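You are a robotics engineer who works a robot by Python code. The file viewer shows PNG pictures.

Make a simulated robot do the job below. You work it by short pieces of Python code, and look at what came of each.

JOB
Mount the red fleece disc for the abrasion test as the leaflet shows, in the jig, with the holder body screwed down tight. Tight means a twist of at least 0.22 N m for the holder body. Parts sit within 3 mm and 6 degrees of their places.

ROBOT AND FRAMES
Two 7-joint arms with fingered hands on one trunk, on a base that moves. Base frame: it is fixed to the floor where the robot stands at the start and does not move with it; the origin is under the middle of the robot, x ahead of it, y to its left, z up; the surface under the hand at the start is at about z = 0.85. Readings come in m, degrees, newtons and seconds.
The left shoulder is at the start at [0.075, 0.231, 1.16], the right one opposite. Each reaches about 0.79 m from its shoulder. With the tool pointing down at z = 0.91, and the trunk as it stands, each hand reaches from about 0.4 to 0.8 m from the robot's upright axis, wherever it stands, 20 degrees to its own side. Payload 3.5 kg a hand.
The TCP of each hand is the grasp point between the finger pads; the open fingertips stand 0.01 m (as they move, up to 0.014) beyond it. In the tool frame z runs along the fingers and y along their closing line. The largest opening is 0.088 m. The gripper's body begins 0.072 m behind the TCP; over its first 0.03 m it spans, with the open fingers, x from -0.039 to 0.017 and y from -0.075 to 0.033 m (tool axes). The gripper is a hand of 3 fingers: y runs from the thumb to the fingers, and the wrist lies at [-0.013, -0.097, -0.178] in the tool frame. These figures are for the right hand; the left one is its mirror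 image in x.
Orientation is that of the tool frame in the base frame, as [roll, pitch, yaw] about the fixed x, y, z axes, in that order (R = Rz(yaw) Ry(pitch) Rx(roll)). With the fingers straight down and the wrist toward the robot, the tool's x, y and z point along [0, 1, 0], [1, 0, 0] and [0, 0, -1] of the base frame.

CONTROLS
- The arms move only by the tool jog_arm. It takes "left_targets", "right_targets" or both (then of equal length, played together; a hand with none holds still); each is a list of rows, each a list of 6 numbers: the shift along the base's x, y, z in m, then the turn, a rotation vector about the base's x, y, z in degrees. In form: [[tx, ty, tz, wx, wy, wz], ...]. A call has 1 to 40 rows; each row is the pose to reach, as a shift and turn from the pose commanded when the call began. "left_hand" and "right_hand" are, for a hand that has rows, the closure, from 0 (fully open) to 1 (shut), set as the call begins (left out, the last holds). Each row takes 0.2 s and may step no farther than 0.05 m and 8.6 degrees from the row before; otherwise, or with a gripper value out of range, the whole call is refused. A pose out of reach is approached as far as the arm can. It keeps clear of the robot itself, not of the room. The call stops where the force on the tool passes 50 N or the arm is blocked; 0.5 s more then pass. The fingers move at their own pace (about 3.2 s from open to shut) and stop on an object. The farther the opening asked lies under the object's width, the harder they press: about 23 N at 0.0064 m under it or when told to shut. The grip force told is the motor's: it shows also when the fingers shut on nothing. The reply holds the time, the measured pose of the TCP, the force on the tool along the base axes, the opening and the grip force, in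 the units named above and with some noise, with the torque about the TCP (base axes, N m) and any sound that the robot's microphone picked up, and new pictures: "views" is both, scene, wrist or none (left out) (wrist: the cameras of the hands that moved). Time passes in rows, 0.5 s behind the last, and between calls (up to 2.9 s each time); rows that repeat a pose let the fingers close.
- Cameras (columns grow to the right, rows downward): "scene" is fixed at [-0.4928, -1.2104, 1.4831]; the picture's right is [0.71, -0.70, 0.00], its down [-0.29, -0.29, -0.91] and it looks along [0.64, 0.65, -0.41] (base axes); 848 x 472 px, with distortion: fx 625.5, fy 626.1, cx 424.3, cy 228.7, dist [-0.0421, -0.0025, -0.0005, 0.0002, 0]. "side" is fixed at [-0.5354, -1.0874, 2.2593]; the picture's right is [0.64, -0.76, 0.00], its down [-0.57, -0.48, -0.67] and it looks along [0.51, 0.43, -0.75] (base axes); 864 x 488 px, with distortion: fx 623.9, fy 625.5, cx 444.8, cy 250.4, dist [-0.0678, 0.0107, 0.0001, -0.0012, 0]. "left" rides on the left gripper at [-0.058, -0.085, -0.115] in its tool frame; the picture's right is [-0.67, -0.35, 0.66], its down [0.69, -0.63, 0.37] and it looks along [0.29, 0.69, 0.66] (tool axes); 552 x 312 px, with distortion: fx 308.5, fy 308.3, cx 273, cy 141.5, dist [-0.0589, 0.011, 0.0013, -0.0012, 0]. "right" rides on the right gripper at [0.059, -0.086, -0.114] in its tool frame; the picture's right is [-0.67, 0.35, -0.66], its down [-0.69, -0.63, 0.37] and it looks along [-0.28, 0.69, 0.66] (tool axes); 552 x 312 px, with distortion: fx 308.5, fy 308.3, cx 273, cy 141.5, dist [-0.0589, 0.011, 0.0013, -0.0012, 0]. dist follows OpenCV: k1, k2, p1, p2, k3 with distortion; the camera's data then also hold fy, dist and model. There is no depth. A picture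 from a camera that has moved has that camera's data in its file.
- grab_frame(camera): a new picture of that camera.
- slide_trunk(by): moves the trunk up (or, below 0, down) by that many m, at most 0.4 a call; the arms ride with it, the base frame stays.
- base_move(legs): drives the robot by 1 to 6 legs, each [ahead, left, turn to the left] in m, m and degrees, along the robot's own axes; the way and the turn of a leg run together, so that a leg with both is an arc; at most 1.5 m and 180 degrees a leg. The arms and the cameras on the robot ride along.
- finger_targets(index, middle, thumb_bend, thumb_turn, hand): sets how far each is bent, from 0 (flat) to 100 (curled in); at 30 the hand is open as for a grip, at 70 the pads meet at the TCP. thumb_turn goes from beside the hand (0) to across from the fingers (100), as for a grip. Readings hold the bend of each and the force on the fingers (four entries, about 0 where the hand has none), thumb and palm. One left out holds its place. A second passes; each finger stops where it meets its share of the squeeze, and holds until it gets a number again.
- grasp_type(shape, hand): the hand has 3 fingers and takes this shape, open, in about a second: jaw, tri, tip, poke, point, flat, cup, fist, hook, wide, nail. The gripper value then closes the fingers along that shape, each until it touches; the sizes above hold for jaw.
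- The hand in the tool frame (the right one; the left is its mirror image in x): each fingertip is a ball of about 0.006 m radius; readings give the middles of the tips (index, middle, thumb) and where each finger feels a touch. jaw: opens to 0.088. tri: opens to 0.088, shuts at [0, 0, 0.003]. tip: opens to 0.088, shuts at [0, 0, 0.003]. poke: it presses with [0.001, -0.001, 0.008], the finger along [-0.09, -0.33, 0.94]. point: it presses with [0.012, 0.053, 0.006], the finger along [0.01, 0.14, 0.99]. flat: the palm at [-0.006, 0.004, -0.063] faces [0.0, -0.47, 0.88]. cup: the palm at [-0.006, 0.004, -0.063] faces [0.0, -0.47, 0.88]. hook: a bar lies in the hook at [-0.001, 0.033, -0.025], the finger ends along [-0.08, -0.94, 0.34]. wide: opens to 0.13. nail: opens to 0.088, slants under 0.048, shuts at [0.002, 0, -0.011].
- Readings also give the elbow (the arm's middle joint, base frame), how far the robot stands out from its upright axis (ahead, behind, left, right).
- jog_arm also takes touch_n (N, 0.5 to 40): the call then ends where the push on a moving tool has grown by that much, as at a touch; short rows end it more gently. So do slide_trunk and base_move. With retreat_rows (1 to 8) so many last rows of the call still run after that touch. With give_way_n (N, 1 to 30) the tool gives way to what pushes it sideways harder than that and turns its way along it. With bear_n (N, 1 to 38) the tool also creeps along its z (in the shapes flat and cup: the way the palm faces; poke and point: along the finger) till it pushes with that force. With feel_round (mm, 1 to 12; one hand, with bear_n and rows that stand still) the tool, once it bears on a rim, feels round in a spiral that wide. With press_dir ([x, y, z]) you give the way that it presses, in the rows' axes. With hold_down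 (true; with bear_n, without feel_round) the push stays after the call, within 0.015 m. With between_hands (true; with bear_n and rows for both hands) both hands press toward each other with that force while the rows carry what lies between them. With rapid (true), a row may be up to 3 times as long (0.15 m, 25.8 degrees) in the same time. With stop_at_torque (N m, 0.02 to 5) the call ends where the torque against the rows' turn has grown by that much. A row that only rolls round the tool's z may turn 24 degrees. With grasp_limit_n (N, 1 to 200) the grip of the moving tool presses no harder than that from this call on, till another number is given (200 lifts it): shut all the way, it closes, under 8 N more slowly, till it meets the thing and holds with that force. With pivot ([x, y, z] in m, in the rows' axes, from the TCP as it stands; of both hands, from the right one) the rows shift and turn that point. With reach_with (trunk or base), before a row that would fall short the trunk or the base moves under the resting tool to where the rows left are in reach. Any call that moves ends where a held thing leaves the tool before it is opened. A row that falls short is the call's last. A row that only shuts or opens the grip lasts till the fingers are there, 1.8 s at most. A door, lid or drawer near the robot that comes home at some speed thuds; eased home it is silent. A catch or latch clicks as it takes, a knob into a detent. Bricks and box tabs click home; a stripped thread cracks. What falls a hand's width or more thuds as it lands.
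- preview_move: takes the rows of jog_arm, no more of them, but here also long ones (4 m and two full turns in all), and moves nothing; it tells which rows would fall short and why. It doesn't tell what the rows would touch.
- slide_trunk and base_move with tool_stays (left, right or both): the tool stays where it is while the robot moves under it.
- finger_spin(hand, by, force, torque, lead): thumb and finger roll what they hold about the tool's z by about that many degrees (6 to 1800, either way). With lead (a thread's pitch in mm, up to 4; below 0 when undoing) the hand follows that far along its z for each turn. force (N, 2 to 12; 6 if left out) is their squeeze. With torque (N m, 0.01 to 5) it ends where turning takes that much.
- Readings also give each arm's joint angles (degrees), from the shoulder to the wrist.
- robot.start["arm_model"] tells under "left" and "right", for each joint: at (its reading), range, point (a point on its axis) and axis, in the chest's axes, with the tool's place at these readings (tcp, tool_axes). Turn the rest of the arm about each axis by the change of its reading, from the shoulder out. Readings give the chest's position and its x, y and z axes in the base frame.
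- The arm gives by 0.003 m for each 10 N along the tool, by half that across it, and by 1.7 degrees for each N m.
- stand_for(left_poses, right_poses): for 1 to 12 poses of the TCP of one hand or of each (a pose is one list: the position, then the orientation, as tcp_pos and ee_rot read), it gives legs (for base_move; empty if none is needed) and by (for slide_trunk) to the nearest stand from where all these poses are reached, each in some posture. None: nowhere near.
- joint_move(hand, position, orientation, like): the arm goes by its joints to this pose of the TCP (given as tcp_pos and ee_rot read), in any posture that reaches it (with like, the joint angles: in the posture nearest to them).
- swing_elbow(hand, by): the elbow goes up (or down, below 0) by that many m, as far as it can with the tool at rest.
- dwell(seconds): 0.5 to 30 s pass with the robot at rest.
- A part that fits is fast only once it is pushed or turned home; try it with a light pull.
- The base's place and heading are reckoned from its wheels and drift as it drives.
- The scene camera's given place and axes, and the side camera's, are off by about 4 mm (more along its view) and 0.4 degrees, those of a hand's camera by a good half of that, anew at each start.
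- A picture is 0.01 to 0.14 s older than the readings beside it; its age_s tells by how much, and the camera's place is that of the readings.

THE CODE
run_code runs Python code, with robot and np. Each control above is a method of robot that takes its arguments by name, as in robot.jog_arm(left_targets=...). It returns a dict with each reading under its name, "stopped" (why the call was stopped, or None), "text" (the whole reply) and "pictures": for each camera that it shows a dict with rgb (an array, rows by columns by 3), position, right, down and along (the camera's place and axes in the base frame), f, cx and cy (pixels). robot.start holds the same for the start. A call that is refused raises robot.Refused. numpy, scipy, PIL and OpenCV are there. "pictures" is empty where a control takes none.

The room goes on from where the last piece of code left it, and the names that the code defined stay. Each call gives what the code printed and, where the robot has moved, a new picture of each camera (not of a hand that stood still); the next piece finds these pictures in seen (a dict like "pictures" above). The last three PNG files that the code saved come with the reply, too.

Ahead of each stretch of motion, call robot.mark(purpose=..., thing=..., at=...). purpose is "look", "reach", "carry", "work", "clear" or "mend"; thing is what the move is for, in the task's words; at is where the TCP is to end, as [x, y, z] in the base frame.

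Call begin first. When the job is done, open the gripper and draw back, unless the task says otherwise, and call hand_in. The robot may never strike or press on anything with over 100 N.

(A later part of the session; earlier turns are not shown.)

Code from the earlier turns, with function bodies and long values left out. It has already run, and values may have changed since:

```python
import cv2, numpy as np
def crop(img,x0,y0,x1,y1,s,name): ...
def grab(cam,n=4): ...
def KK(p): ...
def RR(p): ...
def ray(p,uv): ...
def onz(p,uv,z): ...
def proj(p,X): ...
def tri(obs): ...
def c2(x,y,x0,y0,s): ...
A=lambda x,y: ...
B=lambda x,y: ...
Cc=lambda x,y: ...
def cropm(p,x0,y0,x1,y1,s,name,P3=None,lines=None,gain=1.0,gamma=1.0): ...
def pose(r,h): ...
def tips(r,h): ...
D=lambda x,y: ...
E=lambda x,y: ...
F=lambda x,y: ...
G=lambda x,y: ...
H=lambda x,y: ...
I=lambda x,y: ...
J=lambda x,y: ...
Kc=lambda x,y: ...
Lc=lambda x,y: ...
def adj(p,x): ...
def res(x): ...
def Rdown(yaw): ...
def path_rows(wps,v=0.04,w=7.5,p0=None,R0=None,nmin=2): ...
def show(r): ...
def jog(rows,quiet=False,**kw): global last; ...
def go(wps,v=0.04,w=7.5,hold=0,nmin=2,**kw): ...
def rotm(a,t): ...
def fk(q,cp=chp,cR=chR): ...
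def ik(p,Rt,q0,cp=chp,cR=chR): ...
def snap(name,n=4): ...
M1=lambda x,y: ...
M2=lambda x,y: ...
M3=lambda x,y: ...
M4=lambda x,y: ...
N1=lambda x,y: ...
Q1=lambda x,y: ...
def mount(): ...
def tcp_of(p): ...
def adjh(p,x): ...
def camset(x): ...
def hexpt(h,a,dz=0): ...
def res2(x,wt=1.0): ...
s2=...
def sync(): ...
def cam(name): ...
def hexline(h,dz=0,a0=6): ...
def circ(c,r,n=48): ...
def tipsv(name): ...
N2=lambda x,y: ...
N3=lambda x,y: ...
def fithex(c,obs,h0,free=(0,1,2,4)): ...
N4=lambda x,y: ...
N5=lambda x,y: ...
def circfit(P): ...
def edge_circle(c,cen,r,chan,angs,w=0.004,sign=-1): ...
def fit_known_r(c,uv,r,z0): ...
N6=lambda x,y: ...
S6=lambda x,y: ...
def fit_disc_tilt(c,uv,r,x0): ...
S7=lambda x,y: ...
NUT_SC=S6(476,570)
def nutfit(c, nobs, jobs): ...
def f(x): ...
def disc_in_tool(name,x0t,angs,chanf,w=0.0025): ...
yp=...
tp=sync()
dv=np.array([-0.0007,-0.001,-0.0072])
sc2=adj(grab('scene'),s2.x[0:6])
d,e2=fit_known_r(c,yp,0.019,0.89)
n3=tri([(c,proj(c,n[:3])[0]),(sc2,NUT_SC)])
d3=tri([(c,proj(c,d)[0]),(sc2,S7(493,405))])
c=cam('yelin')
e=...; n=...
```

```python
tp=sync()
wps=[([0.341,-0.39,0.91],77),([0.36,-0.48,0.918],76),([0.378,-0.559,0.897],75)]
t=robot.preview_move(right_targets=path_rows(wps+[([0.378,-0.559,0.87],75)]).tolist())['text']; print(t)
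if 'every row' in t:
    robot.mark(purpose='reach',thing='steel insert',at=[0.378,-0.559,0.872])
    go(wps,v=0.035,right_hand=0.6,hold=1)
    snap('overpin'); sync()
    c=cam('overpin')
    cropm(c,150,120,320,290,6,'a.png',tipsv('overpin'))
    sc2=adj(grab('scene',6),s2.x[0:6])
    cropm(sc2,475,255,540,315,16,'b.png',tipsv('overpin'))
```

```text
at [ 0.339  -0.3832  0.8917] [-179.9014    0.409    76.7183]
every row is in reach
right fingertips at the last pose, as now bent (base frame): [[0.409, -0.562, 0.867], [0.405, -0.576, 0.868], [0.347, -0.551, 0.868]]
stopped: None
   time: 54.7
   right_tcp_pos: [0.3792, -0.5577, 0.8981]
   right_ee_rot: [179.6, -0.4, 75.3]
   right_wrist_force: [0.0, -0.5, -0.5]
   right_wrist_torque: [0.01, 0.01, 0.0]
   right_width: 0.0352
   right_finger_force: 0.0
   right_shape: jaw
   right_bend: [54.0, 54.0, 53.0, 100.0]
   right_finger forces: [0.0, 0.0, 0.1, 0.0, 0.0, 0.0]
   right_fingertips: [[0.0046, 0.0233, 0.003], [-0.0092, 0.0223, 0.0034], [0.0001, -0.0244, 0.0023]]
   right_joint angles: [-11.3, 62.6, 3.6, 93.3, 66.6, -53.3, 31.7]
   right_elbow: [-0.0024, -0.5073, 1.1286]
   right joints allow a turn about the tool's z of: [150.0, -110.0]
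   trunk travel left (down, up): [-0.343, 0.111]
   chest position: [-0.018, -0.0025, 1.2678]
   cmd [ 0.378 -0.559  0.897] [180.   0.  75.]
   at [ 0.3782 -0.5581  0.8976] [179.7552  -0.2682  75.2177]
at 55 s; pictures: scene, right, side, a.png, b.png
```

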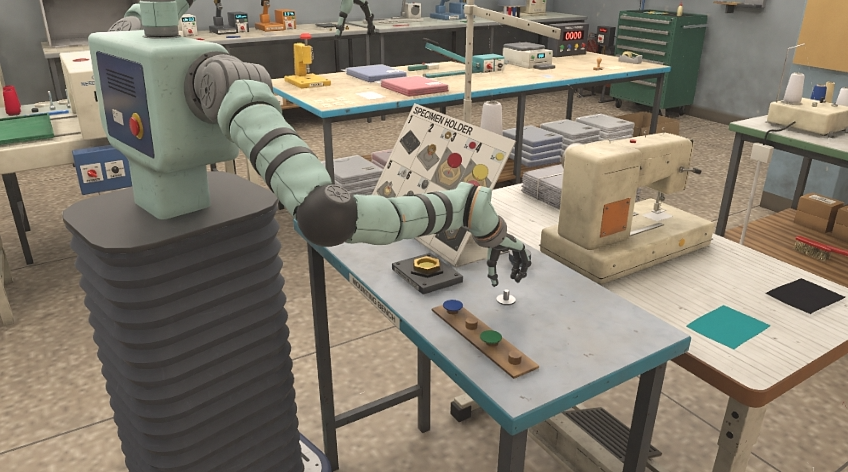

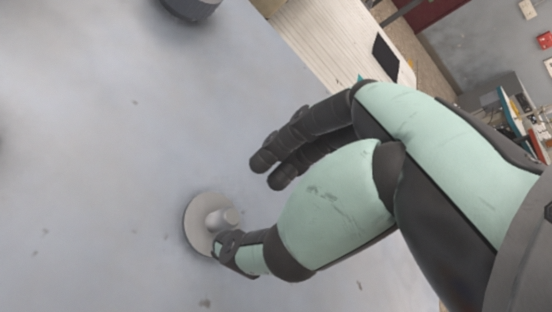

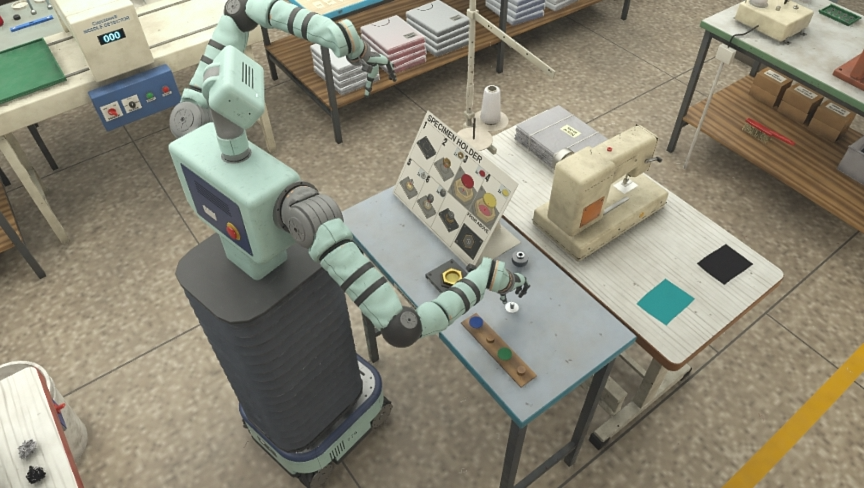

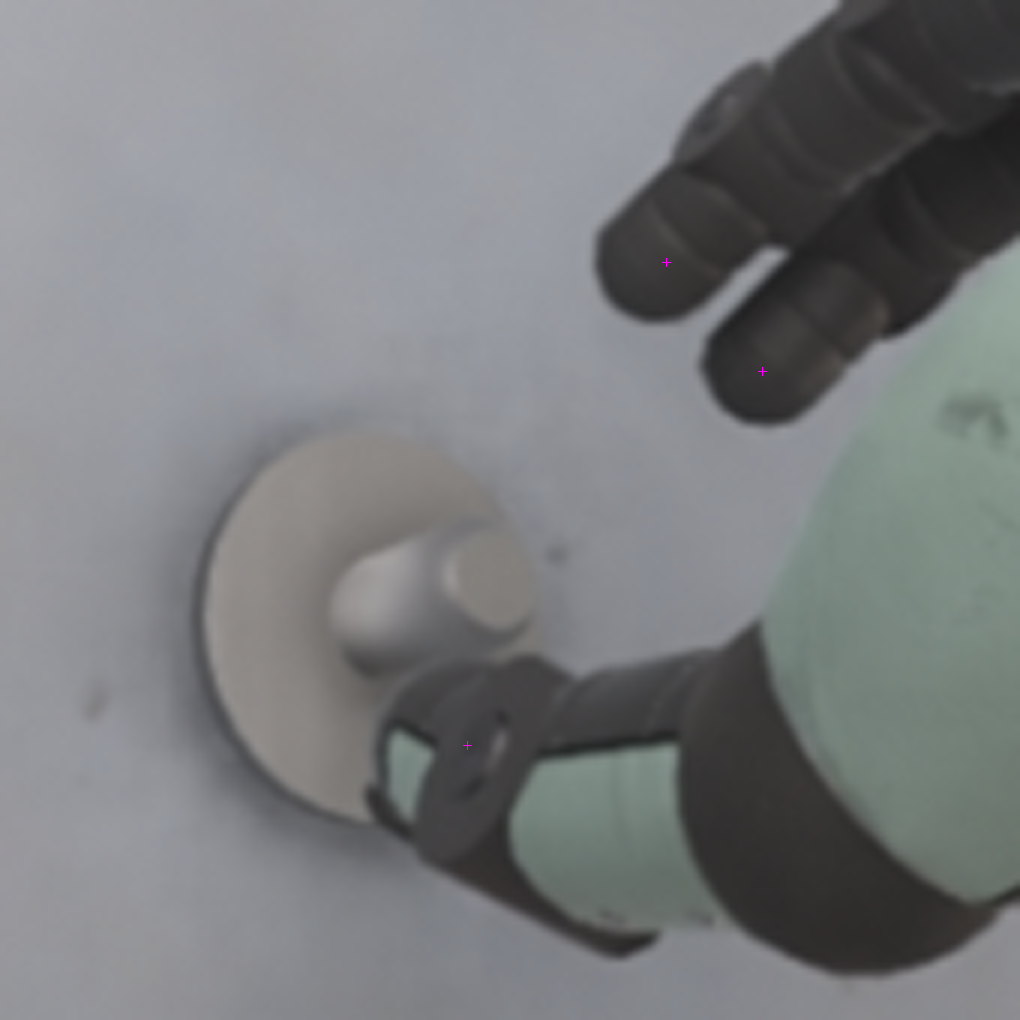

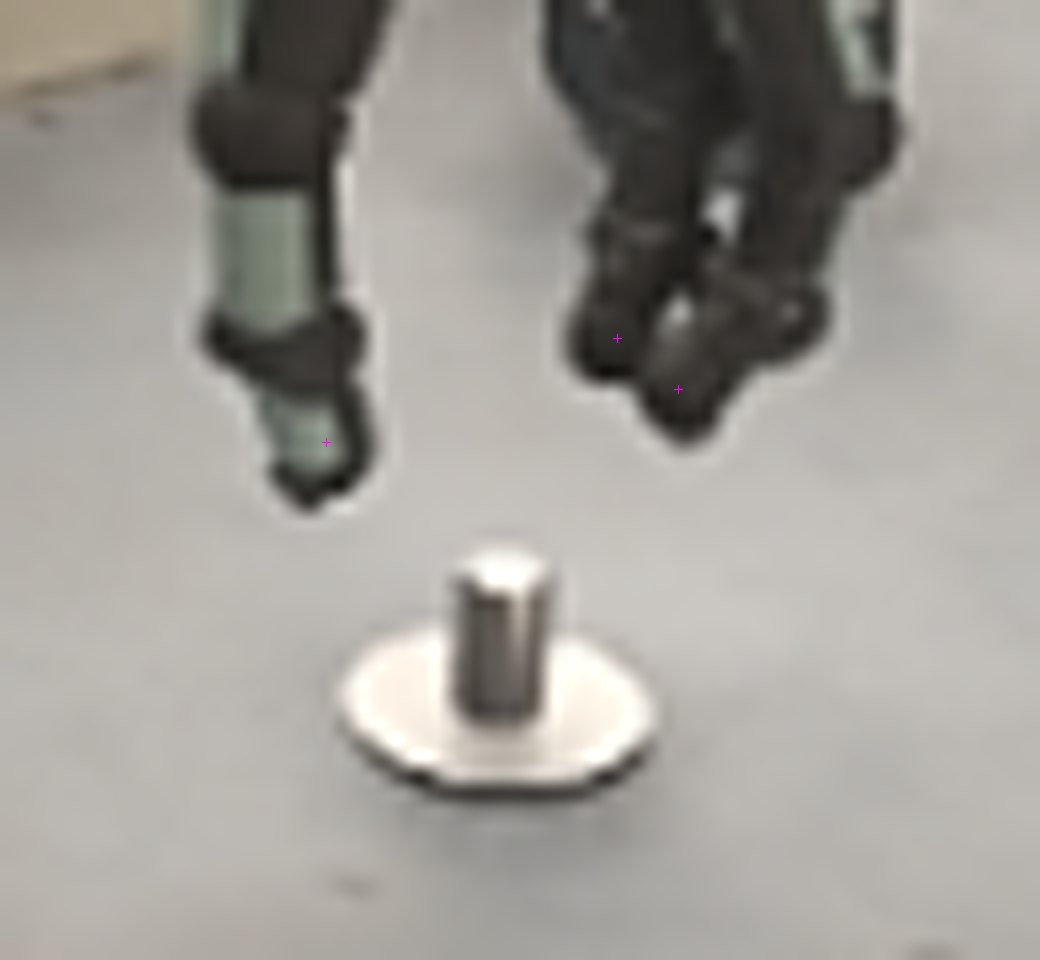

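```python
S8=lambda x,y:c2(x,y,475,255,16)
c=cam('overpin')
pp=[N6(360,432),N6(280,460),N6(228,520),N6(205,610),N6(222,700),N6(270,772),N6(340,815),N6(440,452),N6(495,500)]
top=tri([(c,N6(494,579)),(sc2,S8(503,568))]); print('top',top)
for z in (0.852,0.854,0.856): print(circfit(onz(c,pp,z)))
pc=circfit(onz(c,pp,0.854))[0]
base=tri([(c,proj(c,pc)[0]),(sc2,S8(497,703))]); print('base',base)
b=base[0]; r_pl=circfit(onz(c,pp,b[2]))[1]; print(r_pl)
print('pin top ring',circfit(onz(c,[N6(490,528),N6(456,570),N6(500,632),N6(534,590)],top[0][2])))
print('pin base ring',circfit(onz(c,[N6(360,560),N6(332,610),N6(345,655),N6(385,679)],b[2])))
```

```text
top (array([ 0.3773, -0.5629,  0.8732]), array([0.0001, 0.0001]))
(array([ 0.3783, -0.5642,  0.852 ]), np.float64(0.019087224796372423), np.float64(5.8272563052705826e-05))
(array([ 0.3775, -0.5632,  0.854 ]), np.float64(0.01884983493480854), np.float64(5.754782093730644e-05))
(array([ 0.3767, -0.5622,  0.856 ]), np.float64(0.018612445073244503), np.float64(5.682307882191627e-05))
base (array([ 0.3774, -0.5632,  0.854 ]), array([0.0001, 0.0001]))
0.018846664502661356
pin top ring (array([ 0.3774, -0.5631,  0.8732]), np.float64(0.004484282696317022), np.float64(0.00022118845518553386))
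pin base ring (array([ 0.3779, -0.5632,  0.854 ]), np.float64(0.006043093735059947), np.float64(1.8077276356834067e-05))
at 55 s; pictures: none, as the robot has not moved
```

```python
sync()
tg=np.array([0.3786,-0.5617,0.8700])
robot.mark(purpose='reach',thing='steel insert',at=tg.tolist())
go([(tg+[0,0,0.012],75),(tg,75)],v=0.009,right_hand=0.70,hold=1,grasp_limit_n=8)
snap('atpin'); tp=sync()
c=cam('atpin')
cropm(c,150,120,320,290,6,'a.png',tipsv('atpin'),[circ(b,r_pl),circ(top[0],0.0045)])
sc2=adj(grab('scene',6),s2.x[0:6])
cropm(sc2,475,255,540,315,16,'b.png',tipsv('atpin'))
```

```text
at [ 0.3782 -0.5581  0.8976] [179.7552  -0.2682  75.2177]
stopped: None
   time: 55.9
   right_tcp_pos: [0.3782, -0.5612, 0.8705]
   right_ee_rot: [-180.0, 0.1, 74.8]
   right_wrist_force: [-0.3, 0.3, 0.4]
   right_wrist_torque: [0.02, 0.0, -0.01]
   right_width: 0.0275
   right_finger_force: 0.0
   right_shape: jaw
   right_bend: [58.0, 58.0, 58.0, 100.0]
   right_finger forces: [0.1, 0.0, 0.0, 0.1, 0.1, 0.0]
   right_fingertips: [[0.0047, 0.0197, 0.0036], [-0.0088, 0.0185, 0.0026], [0.0, -0.0199, 0.0017]]
   right_joint angles: [-9.4, 59.7, 1.2, 89.1, 63.8, -50.7, 29.3]
   right_elbow: [0.0059, -0.5007, 1.1142]
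   right joints allow a turn about the tool's z of: [150.0, -100.0]
   trunk travel left (down, up): [-0.343, 0.111]
   chest position: [-0.0181, -0.0024, 1.2678]
   cmd [ 0.3786 -0.5617  0.87  ] [180.   0.  75.]
   at [ 0.378  -0.5613  0.8691] [-179.9631    0.1113   74.6279]
at 56 s; pictures: scene, right, side, a.png, b.png
```

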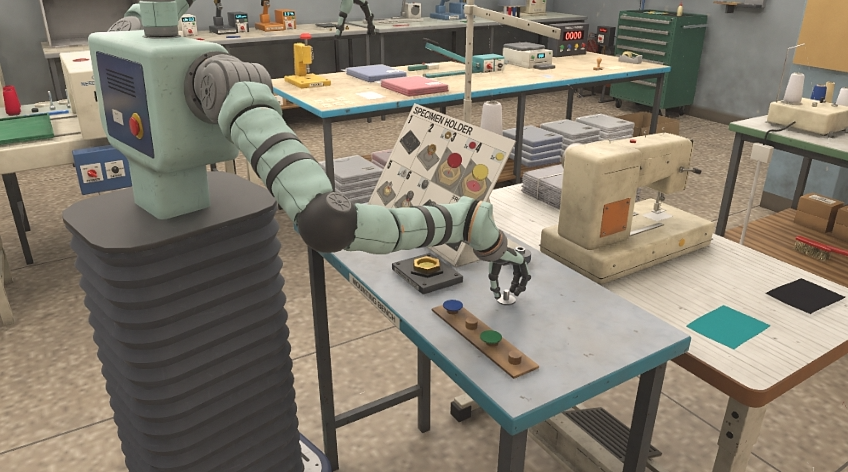

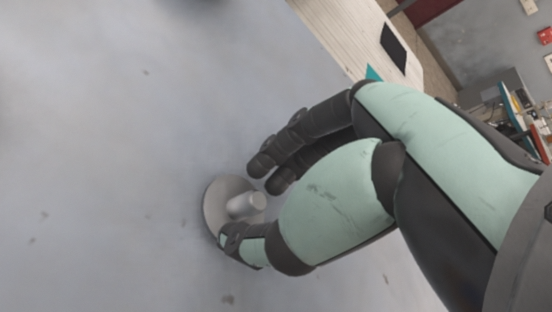

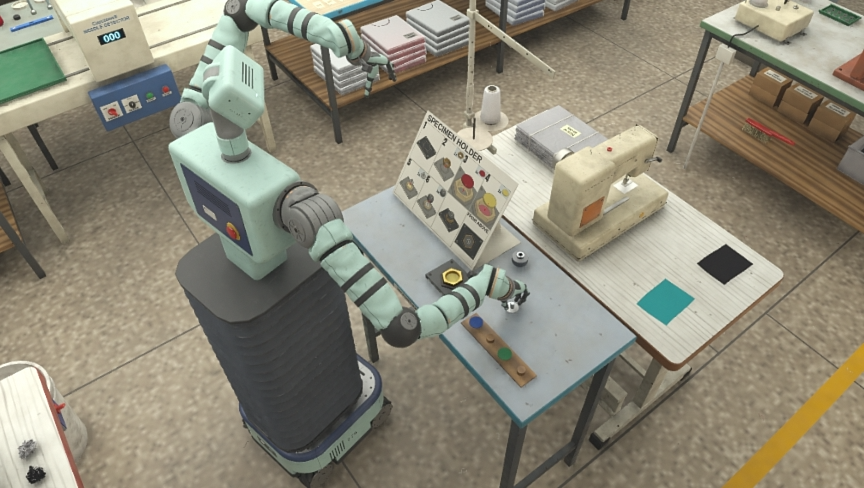

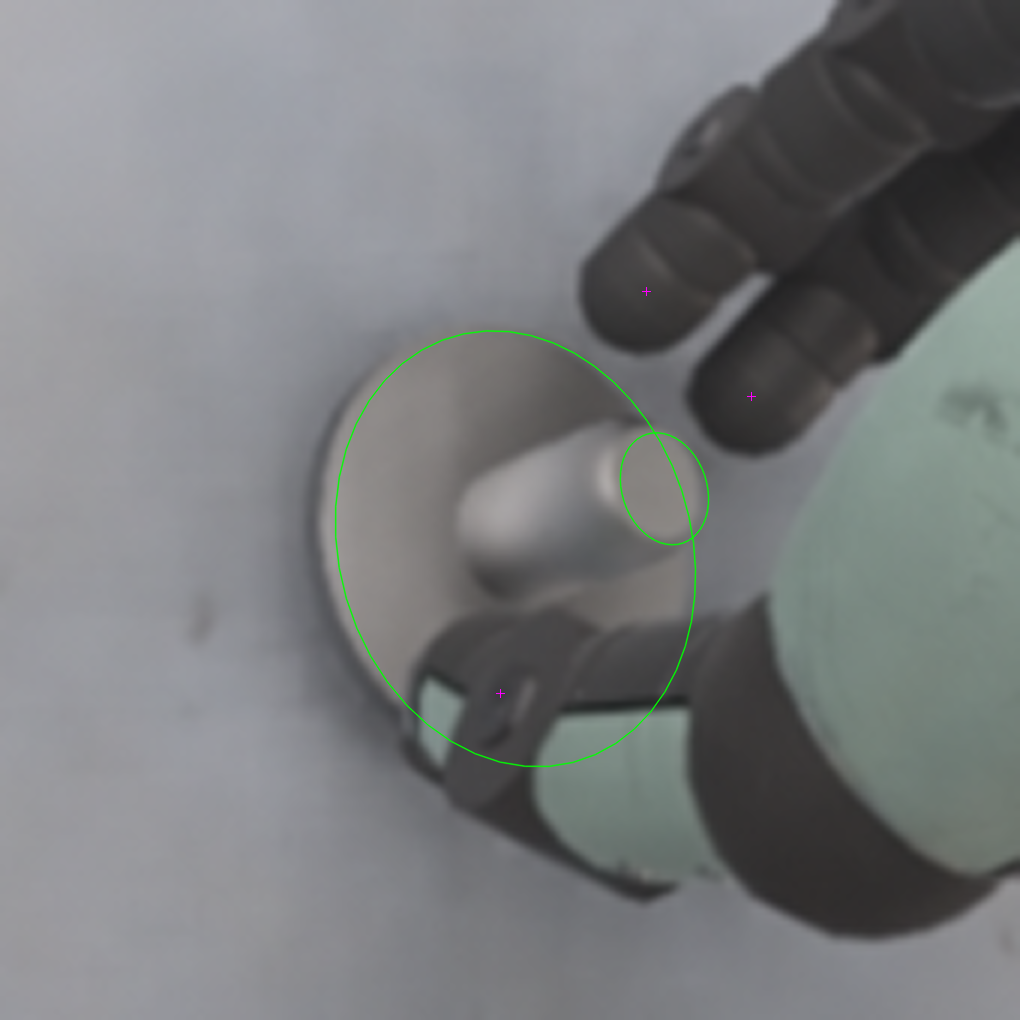

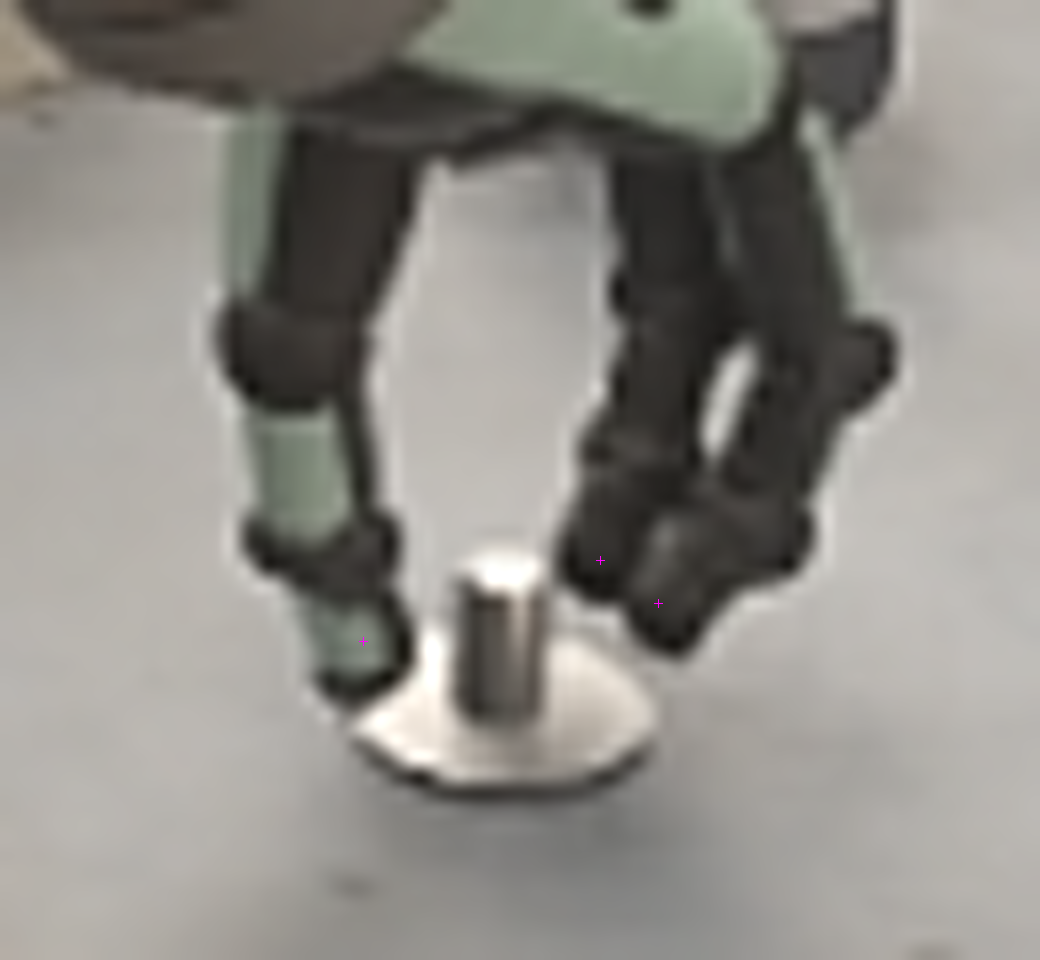

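```python
robot.mark(purpose='reach',thing='steel insert',at=[0.378,-0.561,0.869])
jog([[0,0.0003,-0.001,0,0,0]]*4,right_hand=1.0,grasp_limit_n=8)
snap('grippin'); tp=sync()
c=cam('grippin')
cropm(c,150,120,320,290,6,'a.png',tipsv('grippin'),[circ(b,r_pl),circ(top[0],0.0045)],gain=1.2)
sc2=adj(grab('scene',6),s2.x[0:6])
cropm(sc2,475,255,540,315,16,'b.png',tipsv('grippin'))
```

```text
stopped: None
   time: 57.2
   right_tcp_pos: [0.3781, -0.5613, 0.8684]
   right_ee_rot: [-180.0, 0.1, 74.8]
   right_wrist_force: [0.1, -0.7, 0.1]
   right_mean force: [0.06, -0.1, 0.32]
   right_wrist_torque: [-0.01, -0.01, -0.03]
   right_width: 0.0058
   right_finger_force: 5.5
   right_shape: jaw
   right_bend: [68.0, 69.0, 66.0, 100.0]
   right_finger forces: [1.4, 0.8, 0.0, 0.0, 1.9, 0.0]
   right_fingertips: [[0.005, 0.0076, 0.0031], [-0.0087, 0.0074, 0.0026], [0.0005, -0.0125, 0.0033]]
   right_touch: [[0.0026, 0.0044, 0.0032], [-0.0048, 0.0034, 0.0034], [0.0004, -0.0079, 0.0028]]
   right_joint angles: [-9.4, 59.6, 1.2, 89.0, 63.6, -50.6, 29.2]
   right_elbow: [0.0051, -0.5027, 1.1151]
   right joints allow a turn about the tool's z of: [150.0, -100.0]
   trunk travel left (down, up): [-0.343, 0.111]
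   chest position: [-0.018, -0.0023, 1.2678]
   cmd [ 0.378  -0.561   0.8681] [-179.9631    0.1113   74.6279]
   at [ 0.3792 -0.5619  0.8697] [-179.9699    0.0806   74.7761]
at 57 s; pictures: scene, right, side, a.png, b.png
```

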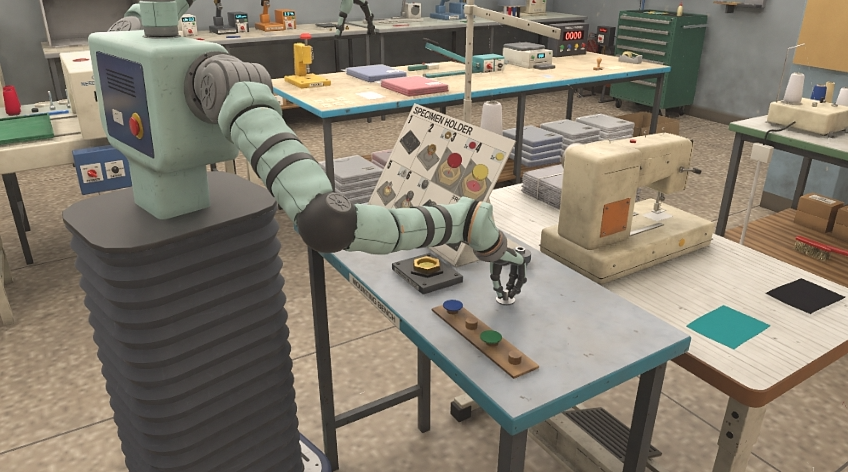

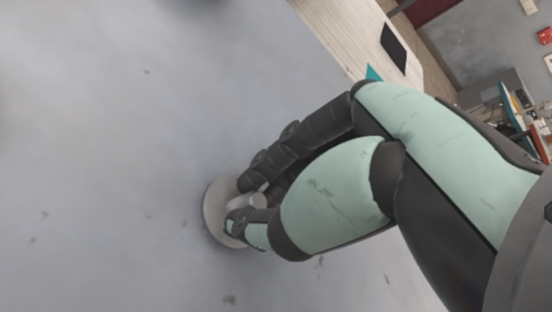

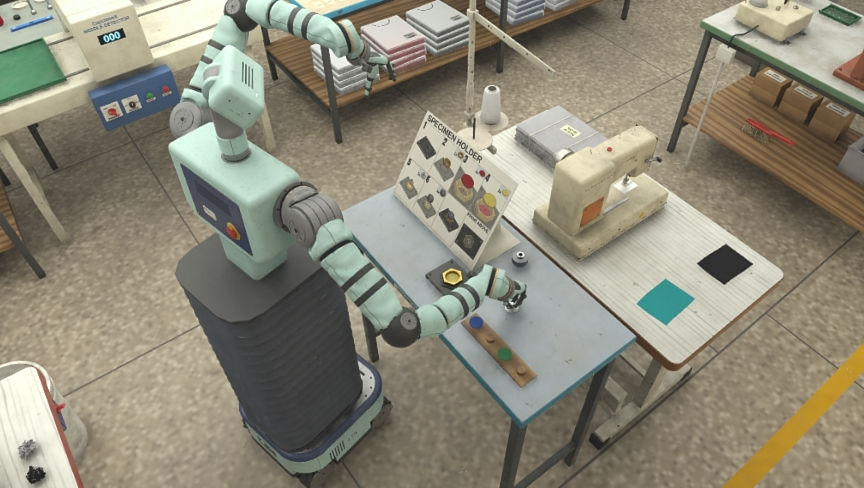

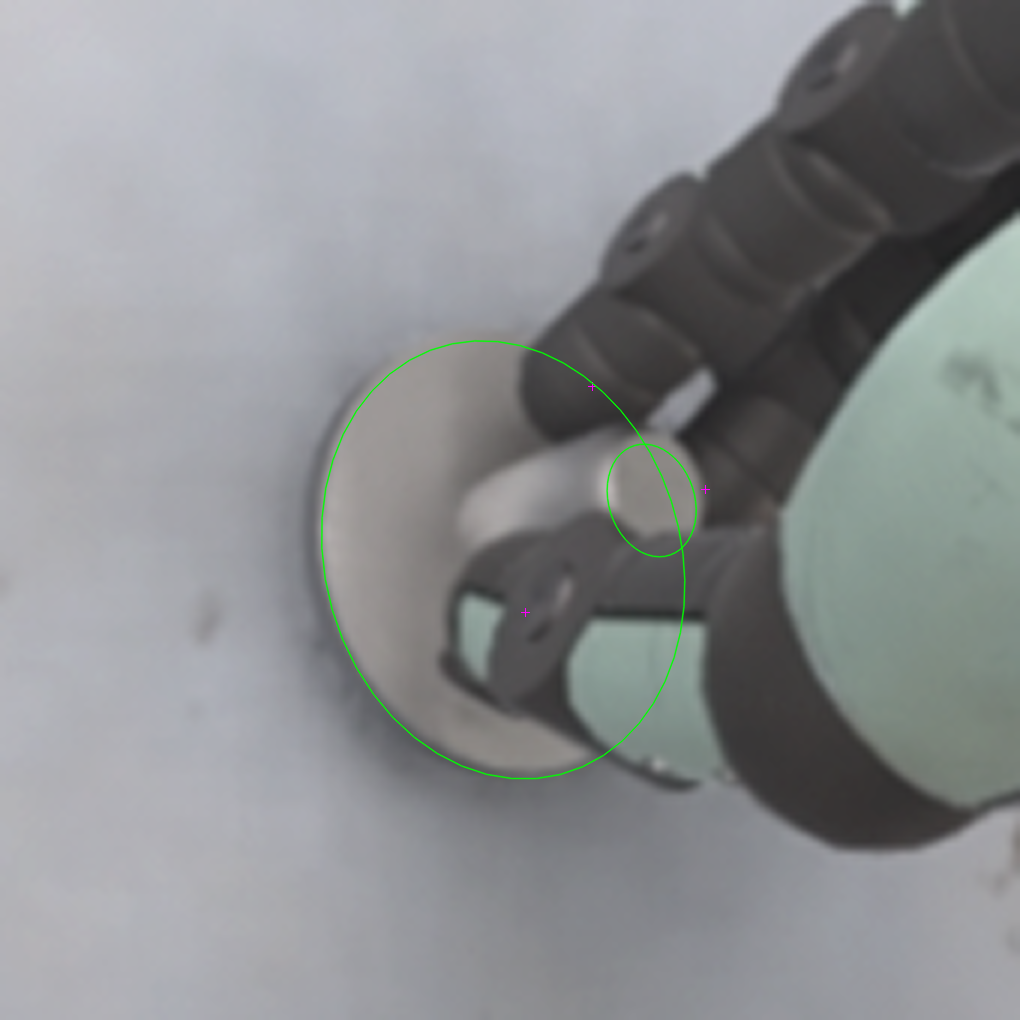

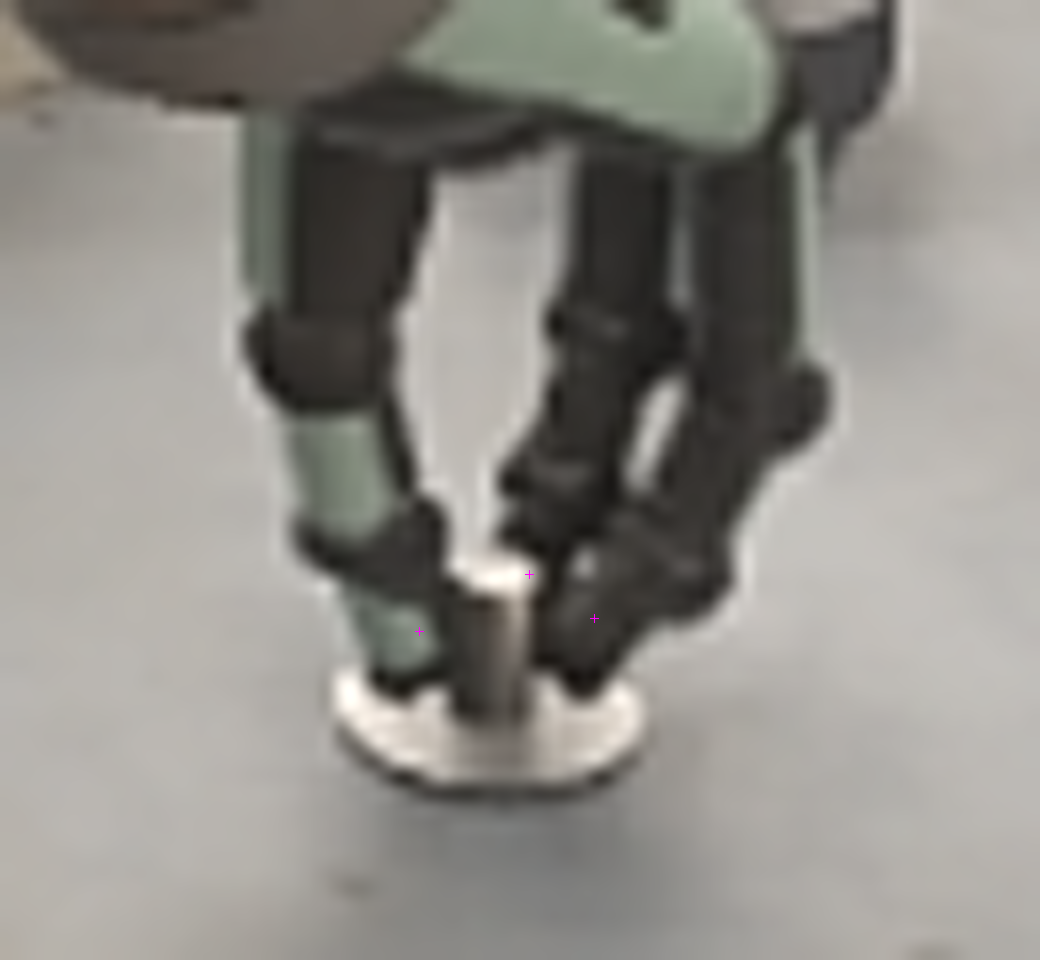

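```python
tp=sync()
tgt=np.array([0.3402,-0.379,0.907])
wps=[([tp[0],tp[1],0.89],75),([0.36,-0.47,0.922],76),([tgt[0]+0.001,tgt[1]-0.004,0.918],77),(tgt,77)]
t=robot.preview_move(right_targets=path_rows(wps,v=0.024).tolist())['text']
if 'every row' in t:
    robot.mark(purpose='carry',thing='steel insert',at=[tgt[0],tgt[1],0.890])
    go(wps,v=0.024,hold=1)
    snap('pinover'); sync()
    c=cam('pinover')
    cropm(c,140,120,310,290,6,'a.png',tipsv('pinover'),gain=1.3,gamma=0.85)
    sc2=adj(grab('scene',6),s2.x[0:6])
    cropm(sc2,405,240,450,280,22,'b.png')
    sd2=adj(grab('side',6),s2.x[6:12]); cropm(sd2,432,256,474,296,22,'c.png')
else: print(t)
```

```text
at [ 0.3792 -0.5619  0.8697] [-179.9699    0.0806   74.7761]
stopped: None
   time: 59.8
   right_tcp_pos: [0.3398, -0.3797, 0.9063]
   right_ee_rot: [179.9, 0.0, 76.9]
   right_wrist_force: [0.0, 1.0, -0.5]
   right_wrist_torque: [-0.01, 0.02, -0.05]
   right_width: 0.0045
   right_finger_force: 7.8
   right_shape: jaw
   right_bend: [68.0, 70.0, 67.0, 100.0]
   right_finger forces: [5.4, 3.2, 0.0, 0.1, 7.1, 0.1]
   right_fingertips: [[0.0052, 0.0069, 0.0048], [-0.0087, 0.0074, 0.0026], [-0.0001, -0.0096, 0.002]]
   right_touch: [[0.0025, 0.0045, 0.0034], [-0.0056, 0.0038, 0.0026], [-0.0001, -0.0051, 0.0019]]
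   right_joint angles: [-14.7, 51.9, -4.2, 126.4, 45.5, -78.3, 65.7]
   right_elbow: [-0.0244, -0.4753, 1.084]
   right joints allow a turn about the tool's z of: [110.0, -280.0]
   trunk travel left (down, up): [-0.343, 0.111]
   chest position: [-0.018, -0.0023, 1.2677]
   cmd [ 0.3402 -0.379   0.907 ] [180.   0.  77.]
   at [ 0.34   -0.3788  0.906 ] [179.9368  -0.0089  76.7563]
at 60 s; pictures: scene, right, side, a.png, b.png, c.png
```

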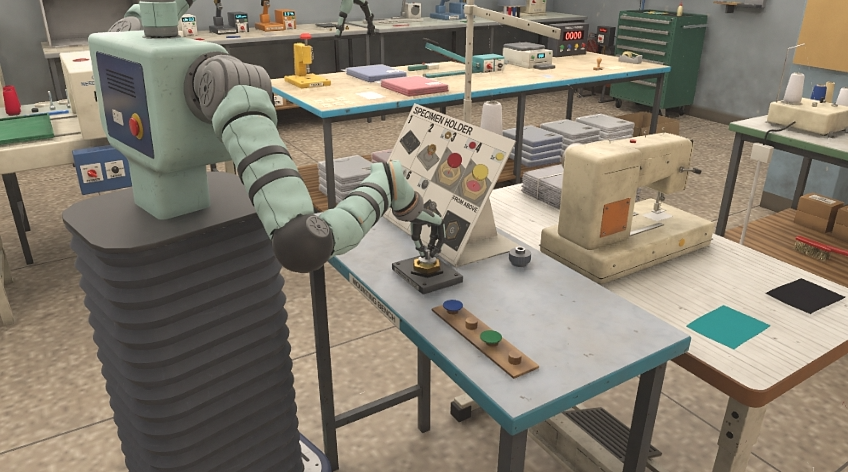

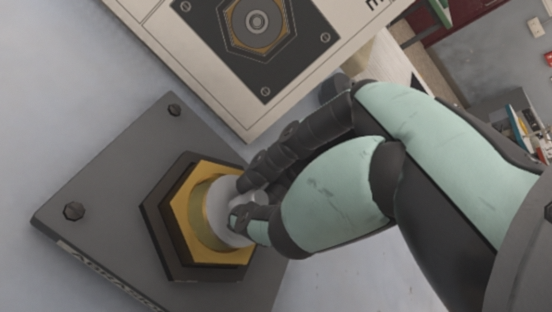

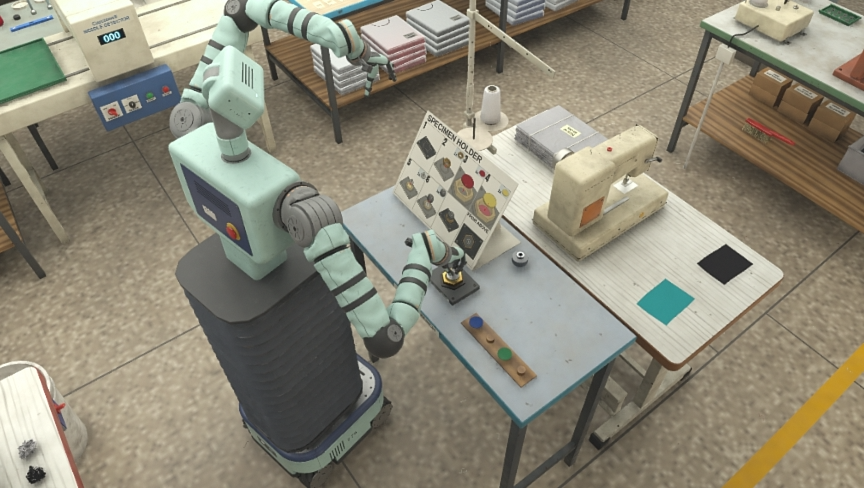

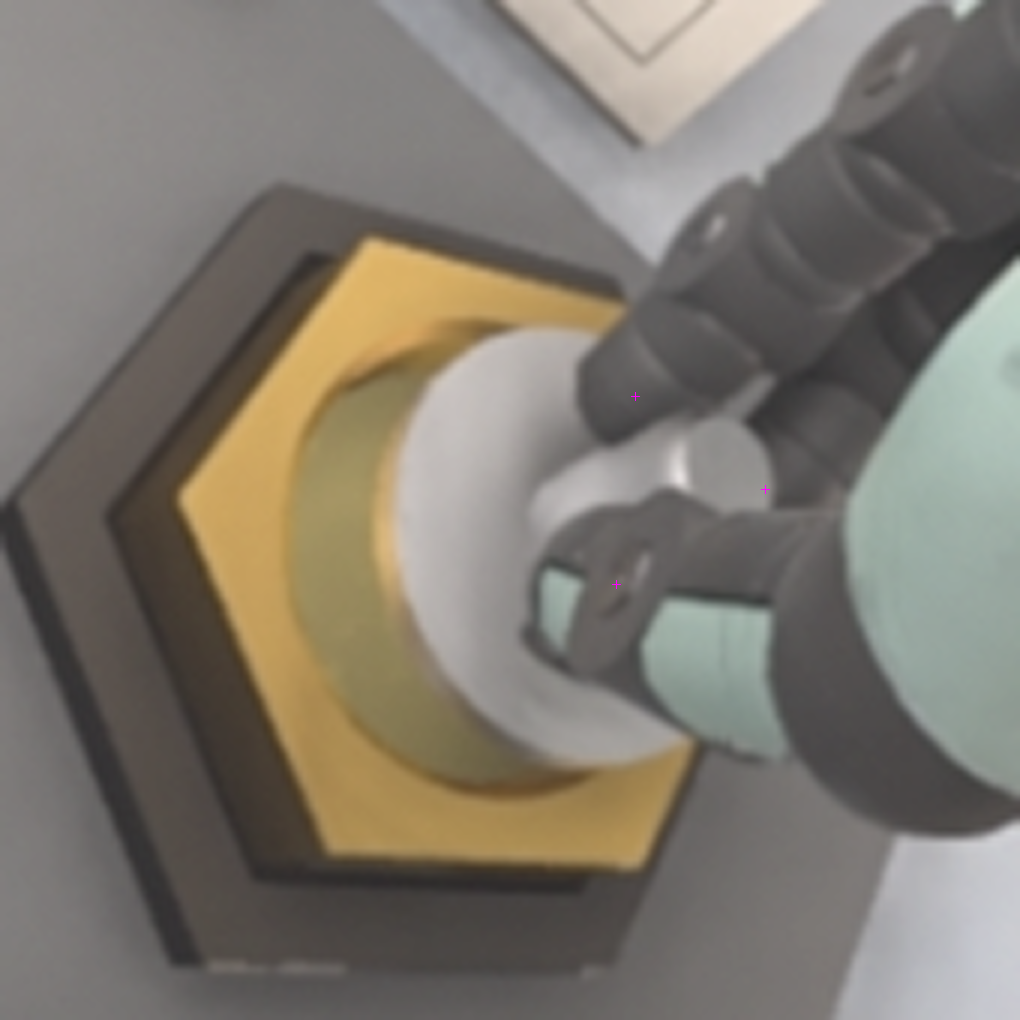

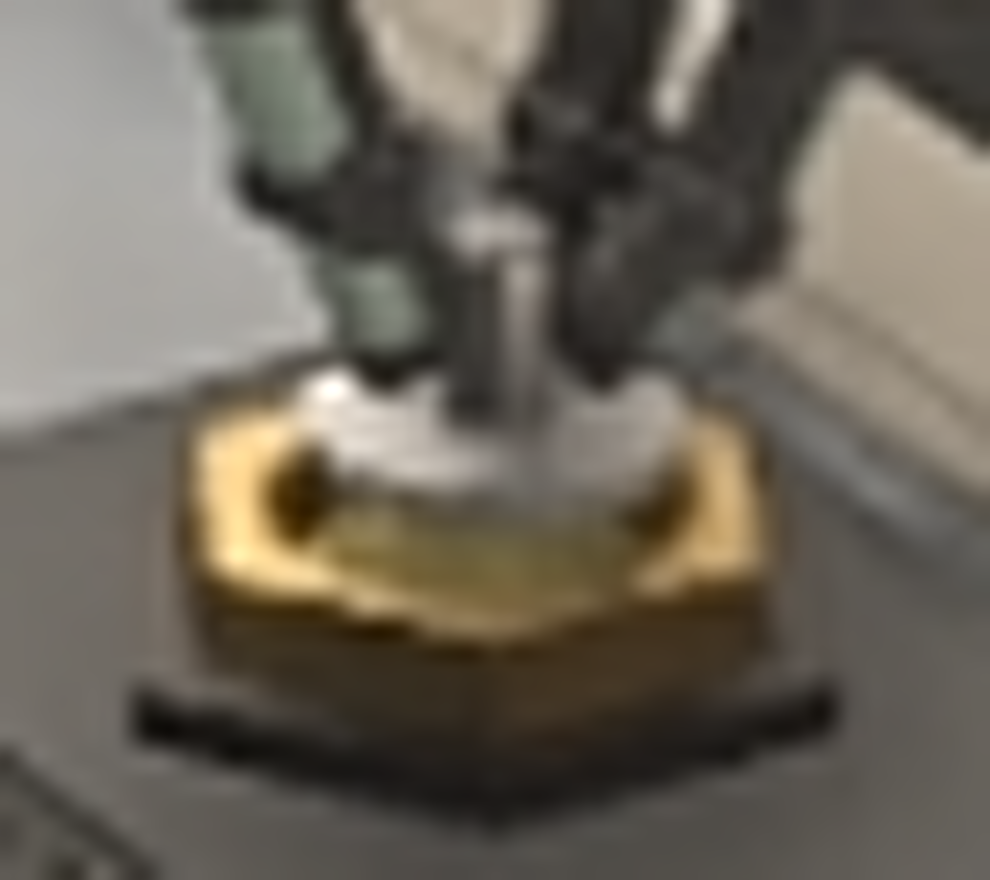

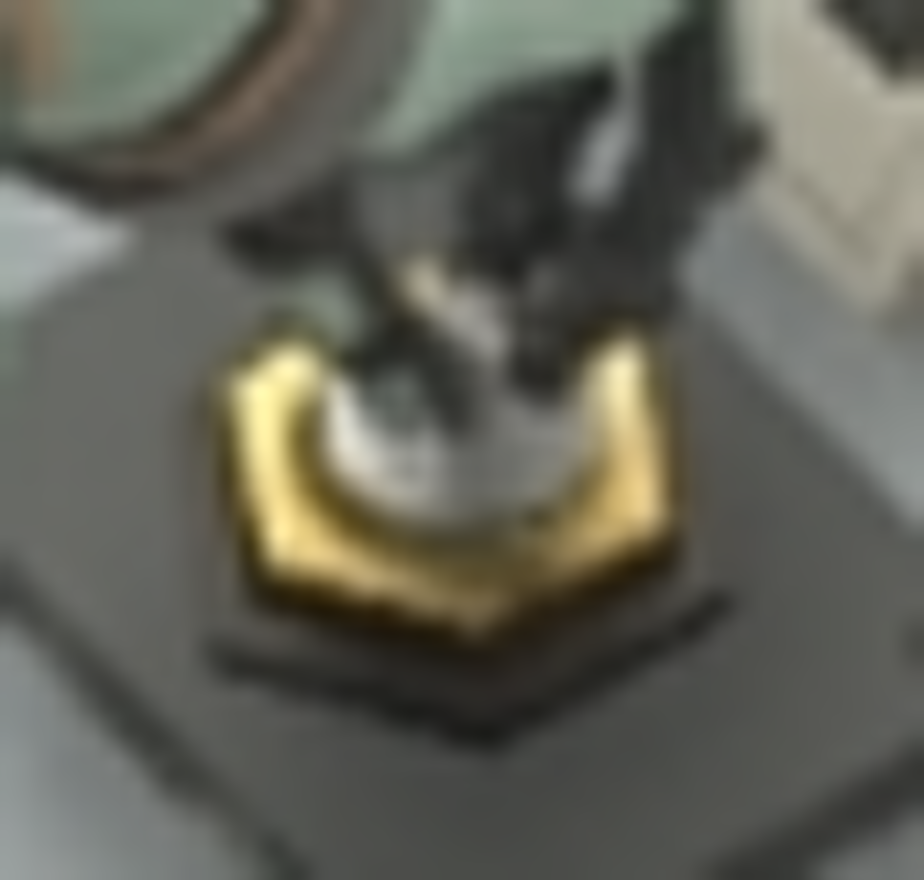

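```python
N7=lambda x,y:c2(x,y,140,120,6)
n,e=nutfit(c,[(N7(368,236),47),(N7(178,497),107),(N7(329,854),167),(N7(641,868),227)],[(N7(280,179),47),(N7(18,500),107),(N7(203,964),167),(N7(612,970),227)]); print(n,e)
pl=[N7(545,326),N7(480,342),N7(432,388),N7(404,450),N7(398,520),N7(412,600),N7(450,680),N7(510,738),N7(600,765),N7(680,748)]
d,e2=fit_known_r(c,pl,0.0187,0.89); print('offset',d-n[:3],e2)
x,e=fit_disc_tilt(c,pl,0.0187,d); print('tilted',x[:3]-n[:3],x[3:])
n3=tri([(c,proj(c,n[:3])[0]),(sc2,NUT_SC)]); d3=tri([(c,proj(c,d)[0]),(sc2,S7(494,408))]); print(n3,d3,'offset',d3[0]-n3[0])
t3=tri([(c,N7(730,470)),(sc2,S7(497,228))]); print('top',t3,t3[0]-d3[0])
```

```text
[ 0.3389 -0.3772  0.883   0.5246] 0.19184206750056743
offset [-0.0012 -0.0012  0.0127] 0.11639129760396792
tilted [-0.0013 -0.0012  0.0122] [0.9188 2.4093]
(array([ 0.3396, -0.3782,  0.8804]), array([0.0005, 0.0005])) (array([ 0.3394, -0.3804,  0.8918]), array([0.0004, 0.0004])) offset [-0.0003 -0.0022  0.0114]
top (array([ 0.3402, -0.3799,  0.9106]), array([0.0004, 0.0004])) [0.0009 0.0005 0.0188]
at 60 s; pictures: none, as the robot has not moved
```

```python
tp=sync()
robot.mark(purpose='carry',thing='steel insert',at=(tp+[0.0006,0.0018,-0.019]).tolist())
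rows=[[0.0003,0.001,-0.002,0,0,0]]+[[0.0006,0.0018,-z,0,0,0] for z in (0.005,0.008,0.011,0.0135,0.016,0.018,0.0195,0.021)]
jog(rows,touch_n=2.5)
snap('pinin'); sync()
c=cam('pinin')
cropm(c,140,120,310,290,6,'a.png',tipsv('pinin'),gain=1.3,gamma=0.85)
sc2=adj(grab('scene',6),s2.x[0:6])
cropm(sc2,405,240,450,280,22,'b.png')
```

```text
at [ 0.34   -0.3788  0.906 ] [179.9368  -0.0089  76.7563]
stopped: stopped in row 8 (right hand): the force on the tool changed by as much as was asked; the commanded pose now lies on the row's line, as far along as the tool got
   time: 61.8
   right_tcp_pos: [0.3407, -0.378, 0.8912]
   right_ee_rot: [179.9, 0.0, 76.9]
   right_wrist_force: [-0.1, 0.4, -0.3]
   right_wrist_torque: [0.04, -0.01, 0.02]
   right_width: 0.0057
   right_finger_force: 6.3
   right_shape: jaw
   right_bend: [69.0, 70.0, 66.0, 100.0]
   right_finger forces: [4.7, 1.7, 0.0, 0.0, 5.6, 0.0]
   right_fingertips: [[0.0064, 0.0062, 0.0029], [-0.0099, 0.0061, 0.0035], [-0.0001, -0.0096, 0.002]]
   right_touch: [[0.004, 0.0031, 0.0027], [-0.0057, 0.0035, 0.0035], [-0.0002, -0.0064, 0.0023]]
   right_joint angles: [-14.5, 50.3, -5.9, 124.4, 42.7, -76.1, 64.5]
   right_elbow: [-0.029, -0.4716, 1.0751]
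   right joints allow a turn about the tool's z of: [100.0, -280.0]
   trunk travel left (down, up): [-0.342, 0.112]
   chest position: [-0.0179, -0.0024, 1.2677]
   stopped in row 8 (right hand): the force on the tool changed by as much as was asked; the commanded pose now lies on the row's line, as far along as the tool got
   cmd [ 0.3407 -0.378   0.8912] [179.9   0.   76.9]
   at [ 0.3403 -0.3776  0.8923] [179.9962  -0.0096  76.8036]
at 62 s; pictures: scene, right, side, a.png, b.png
```

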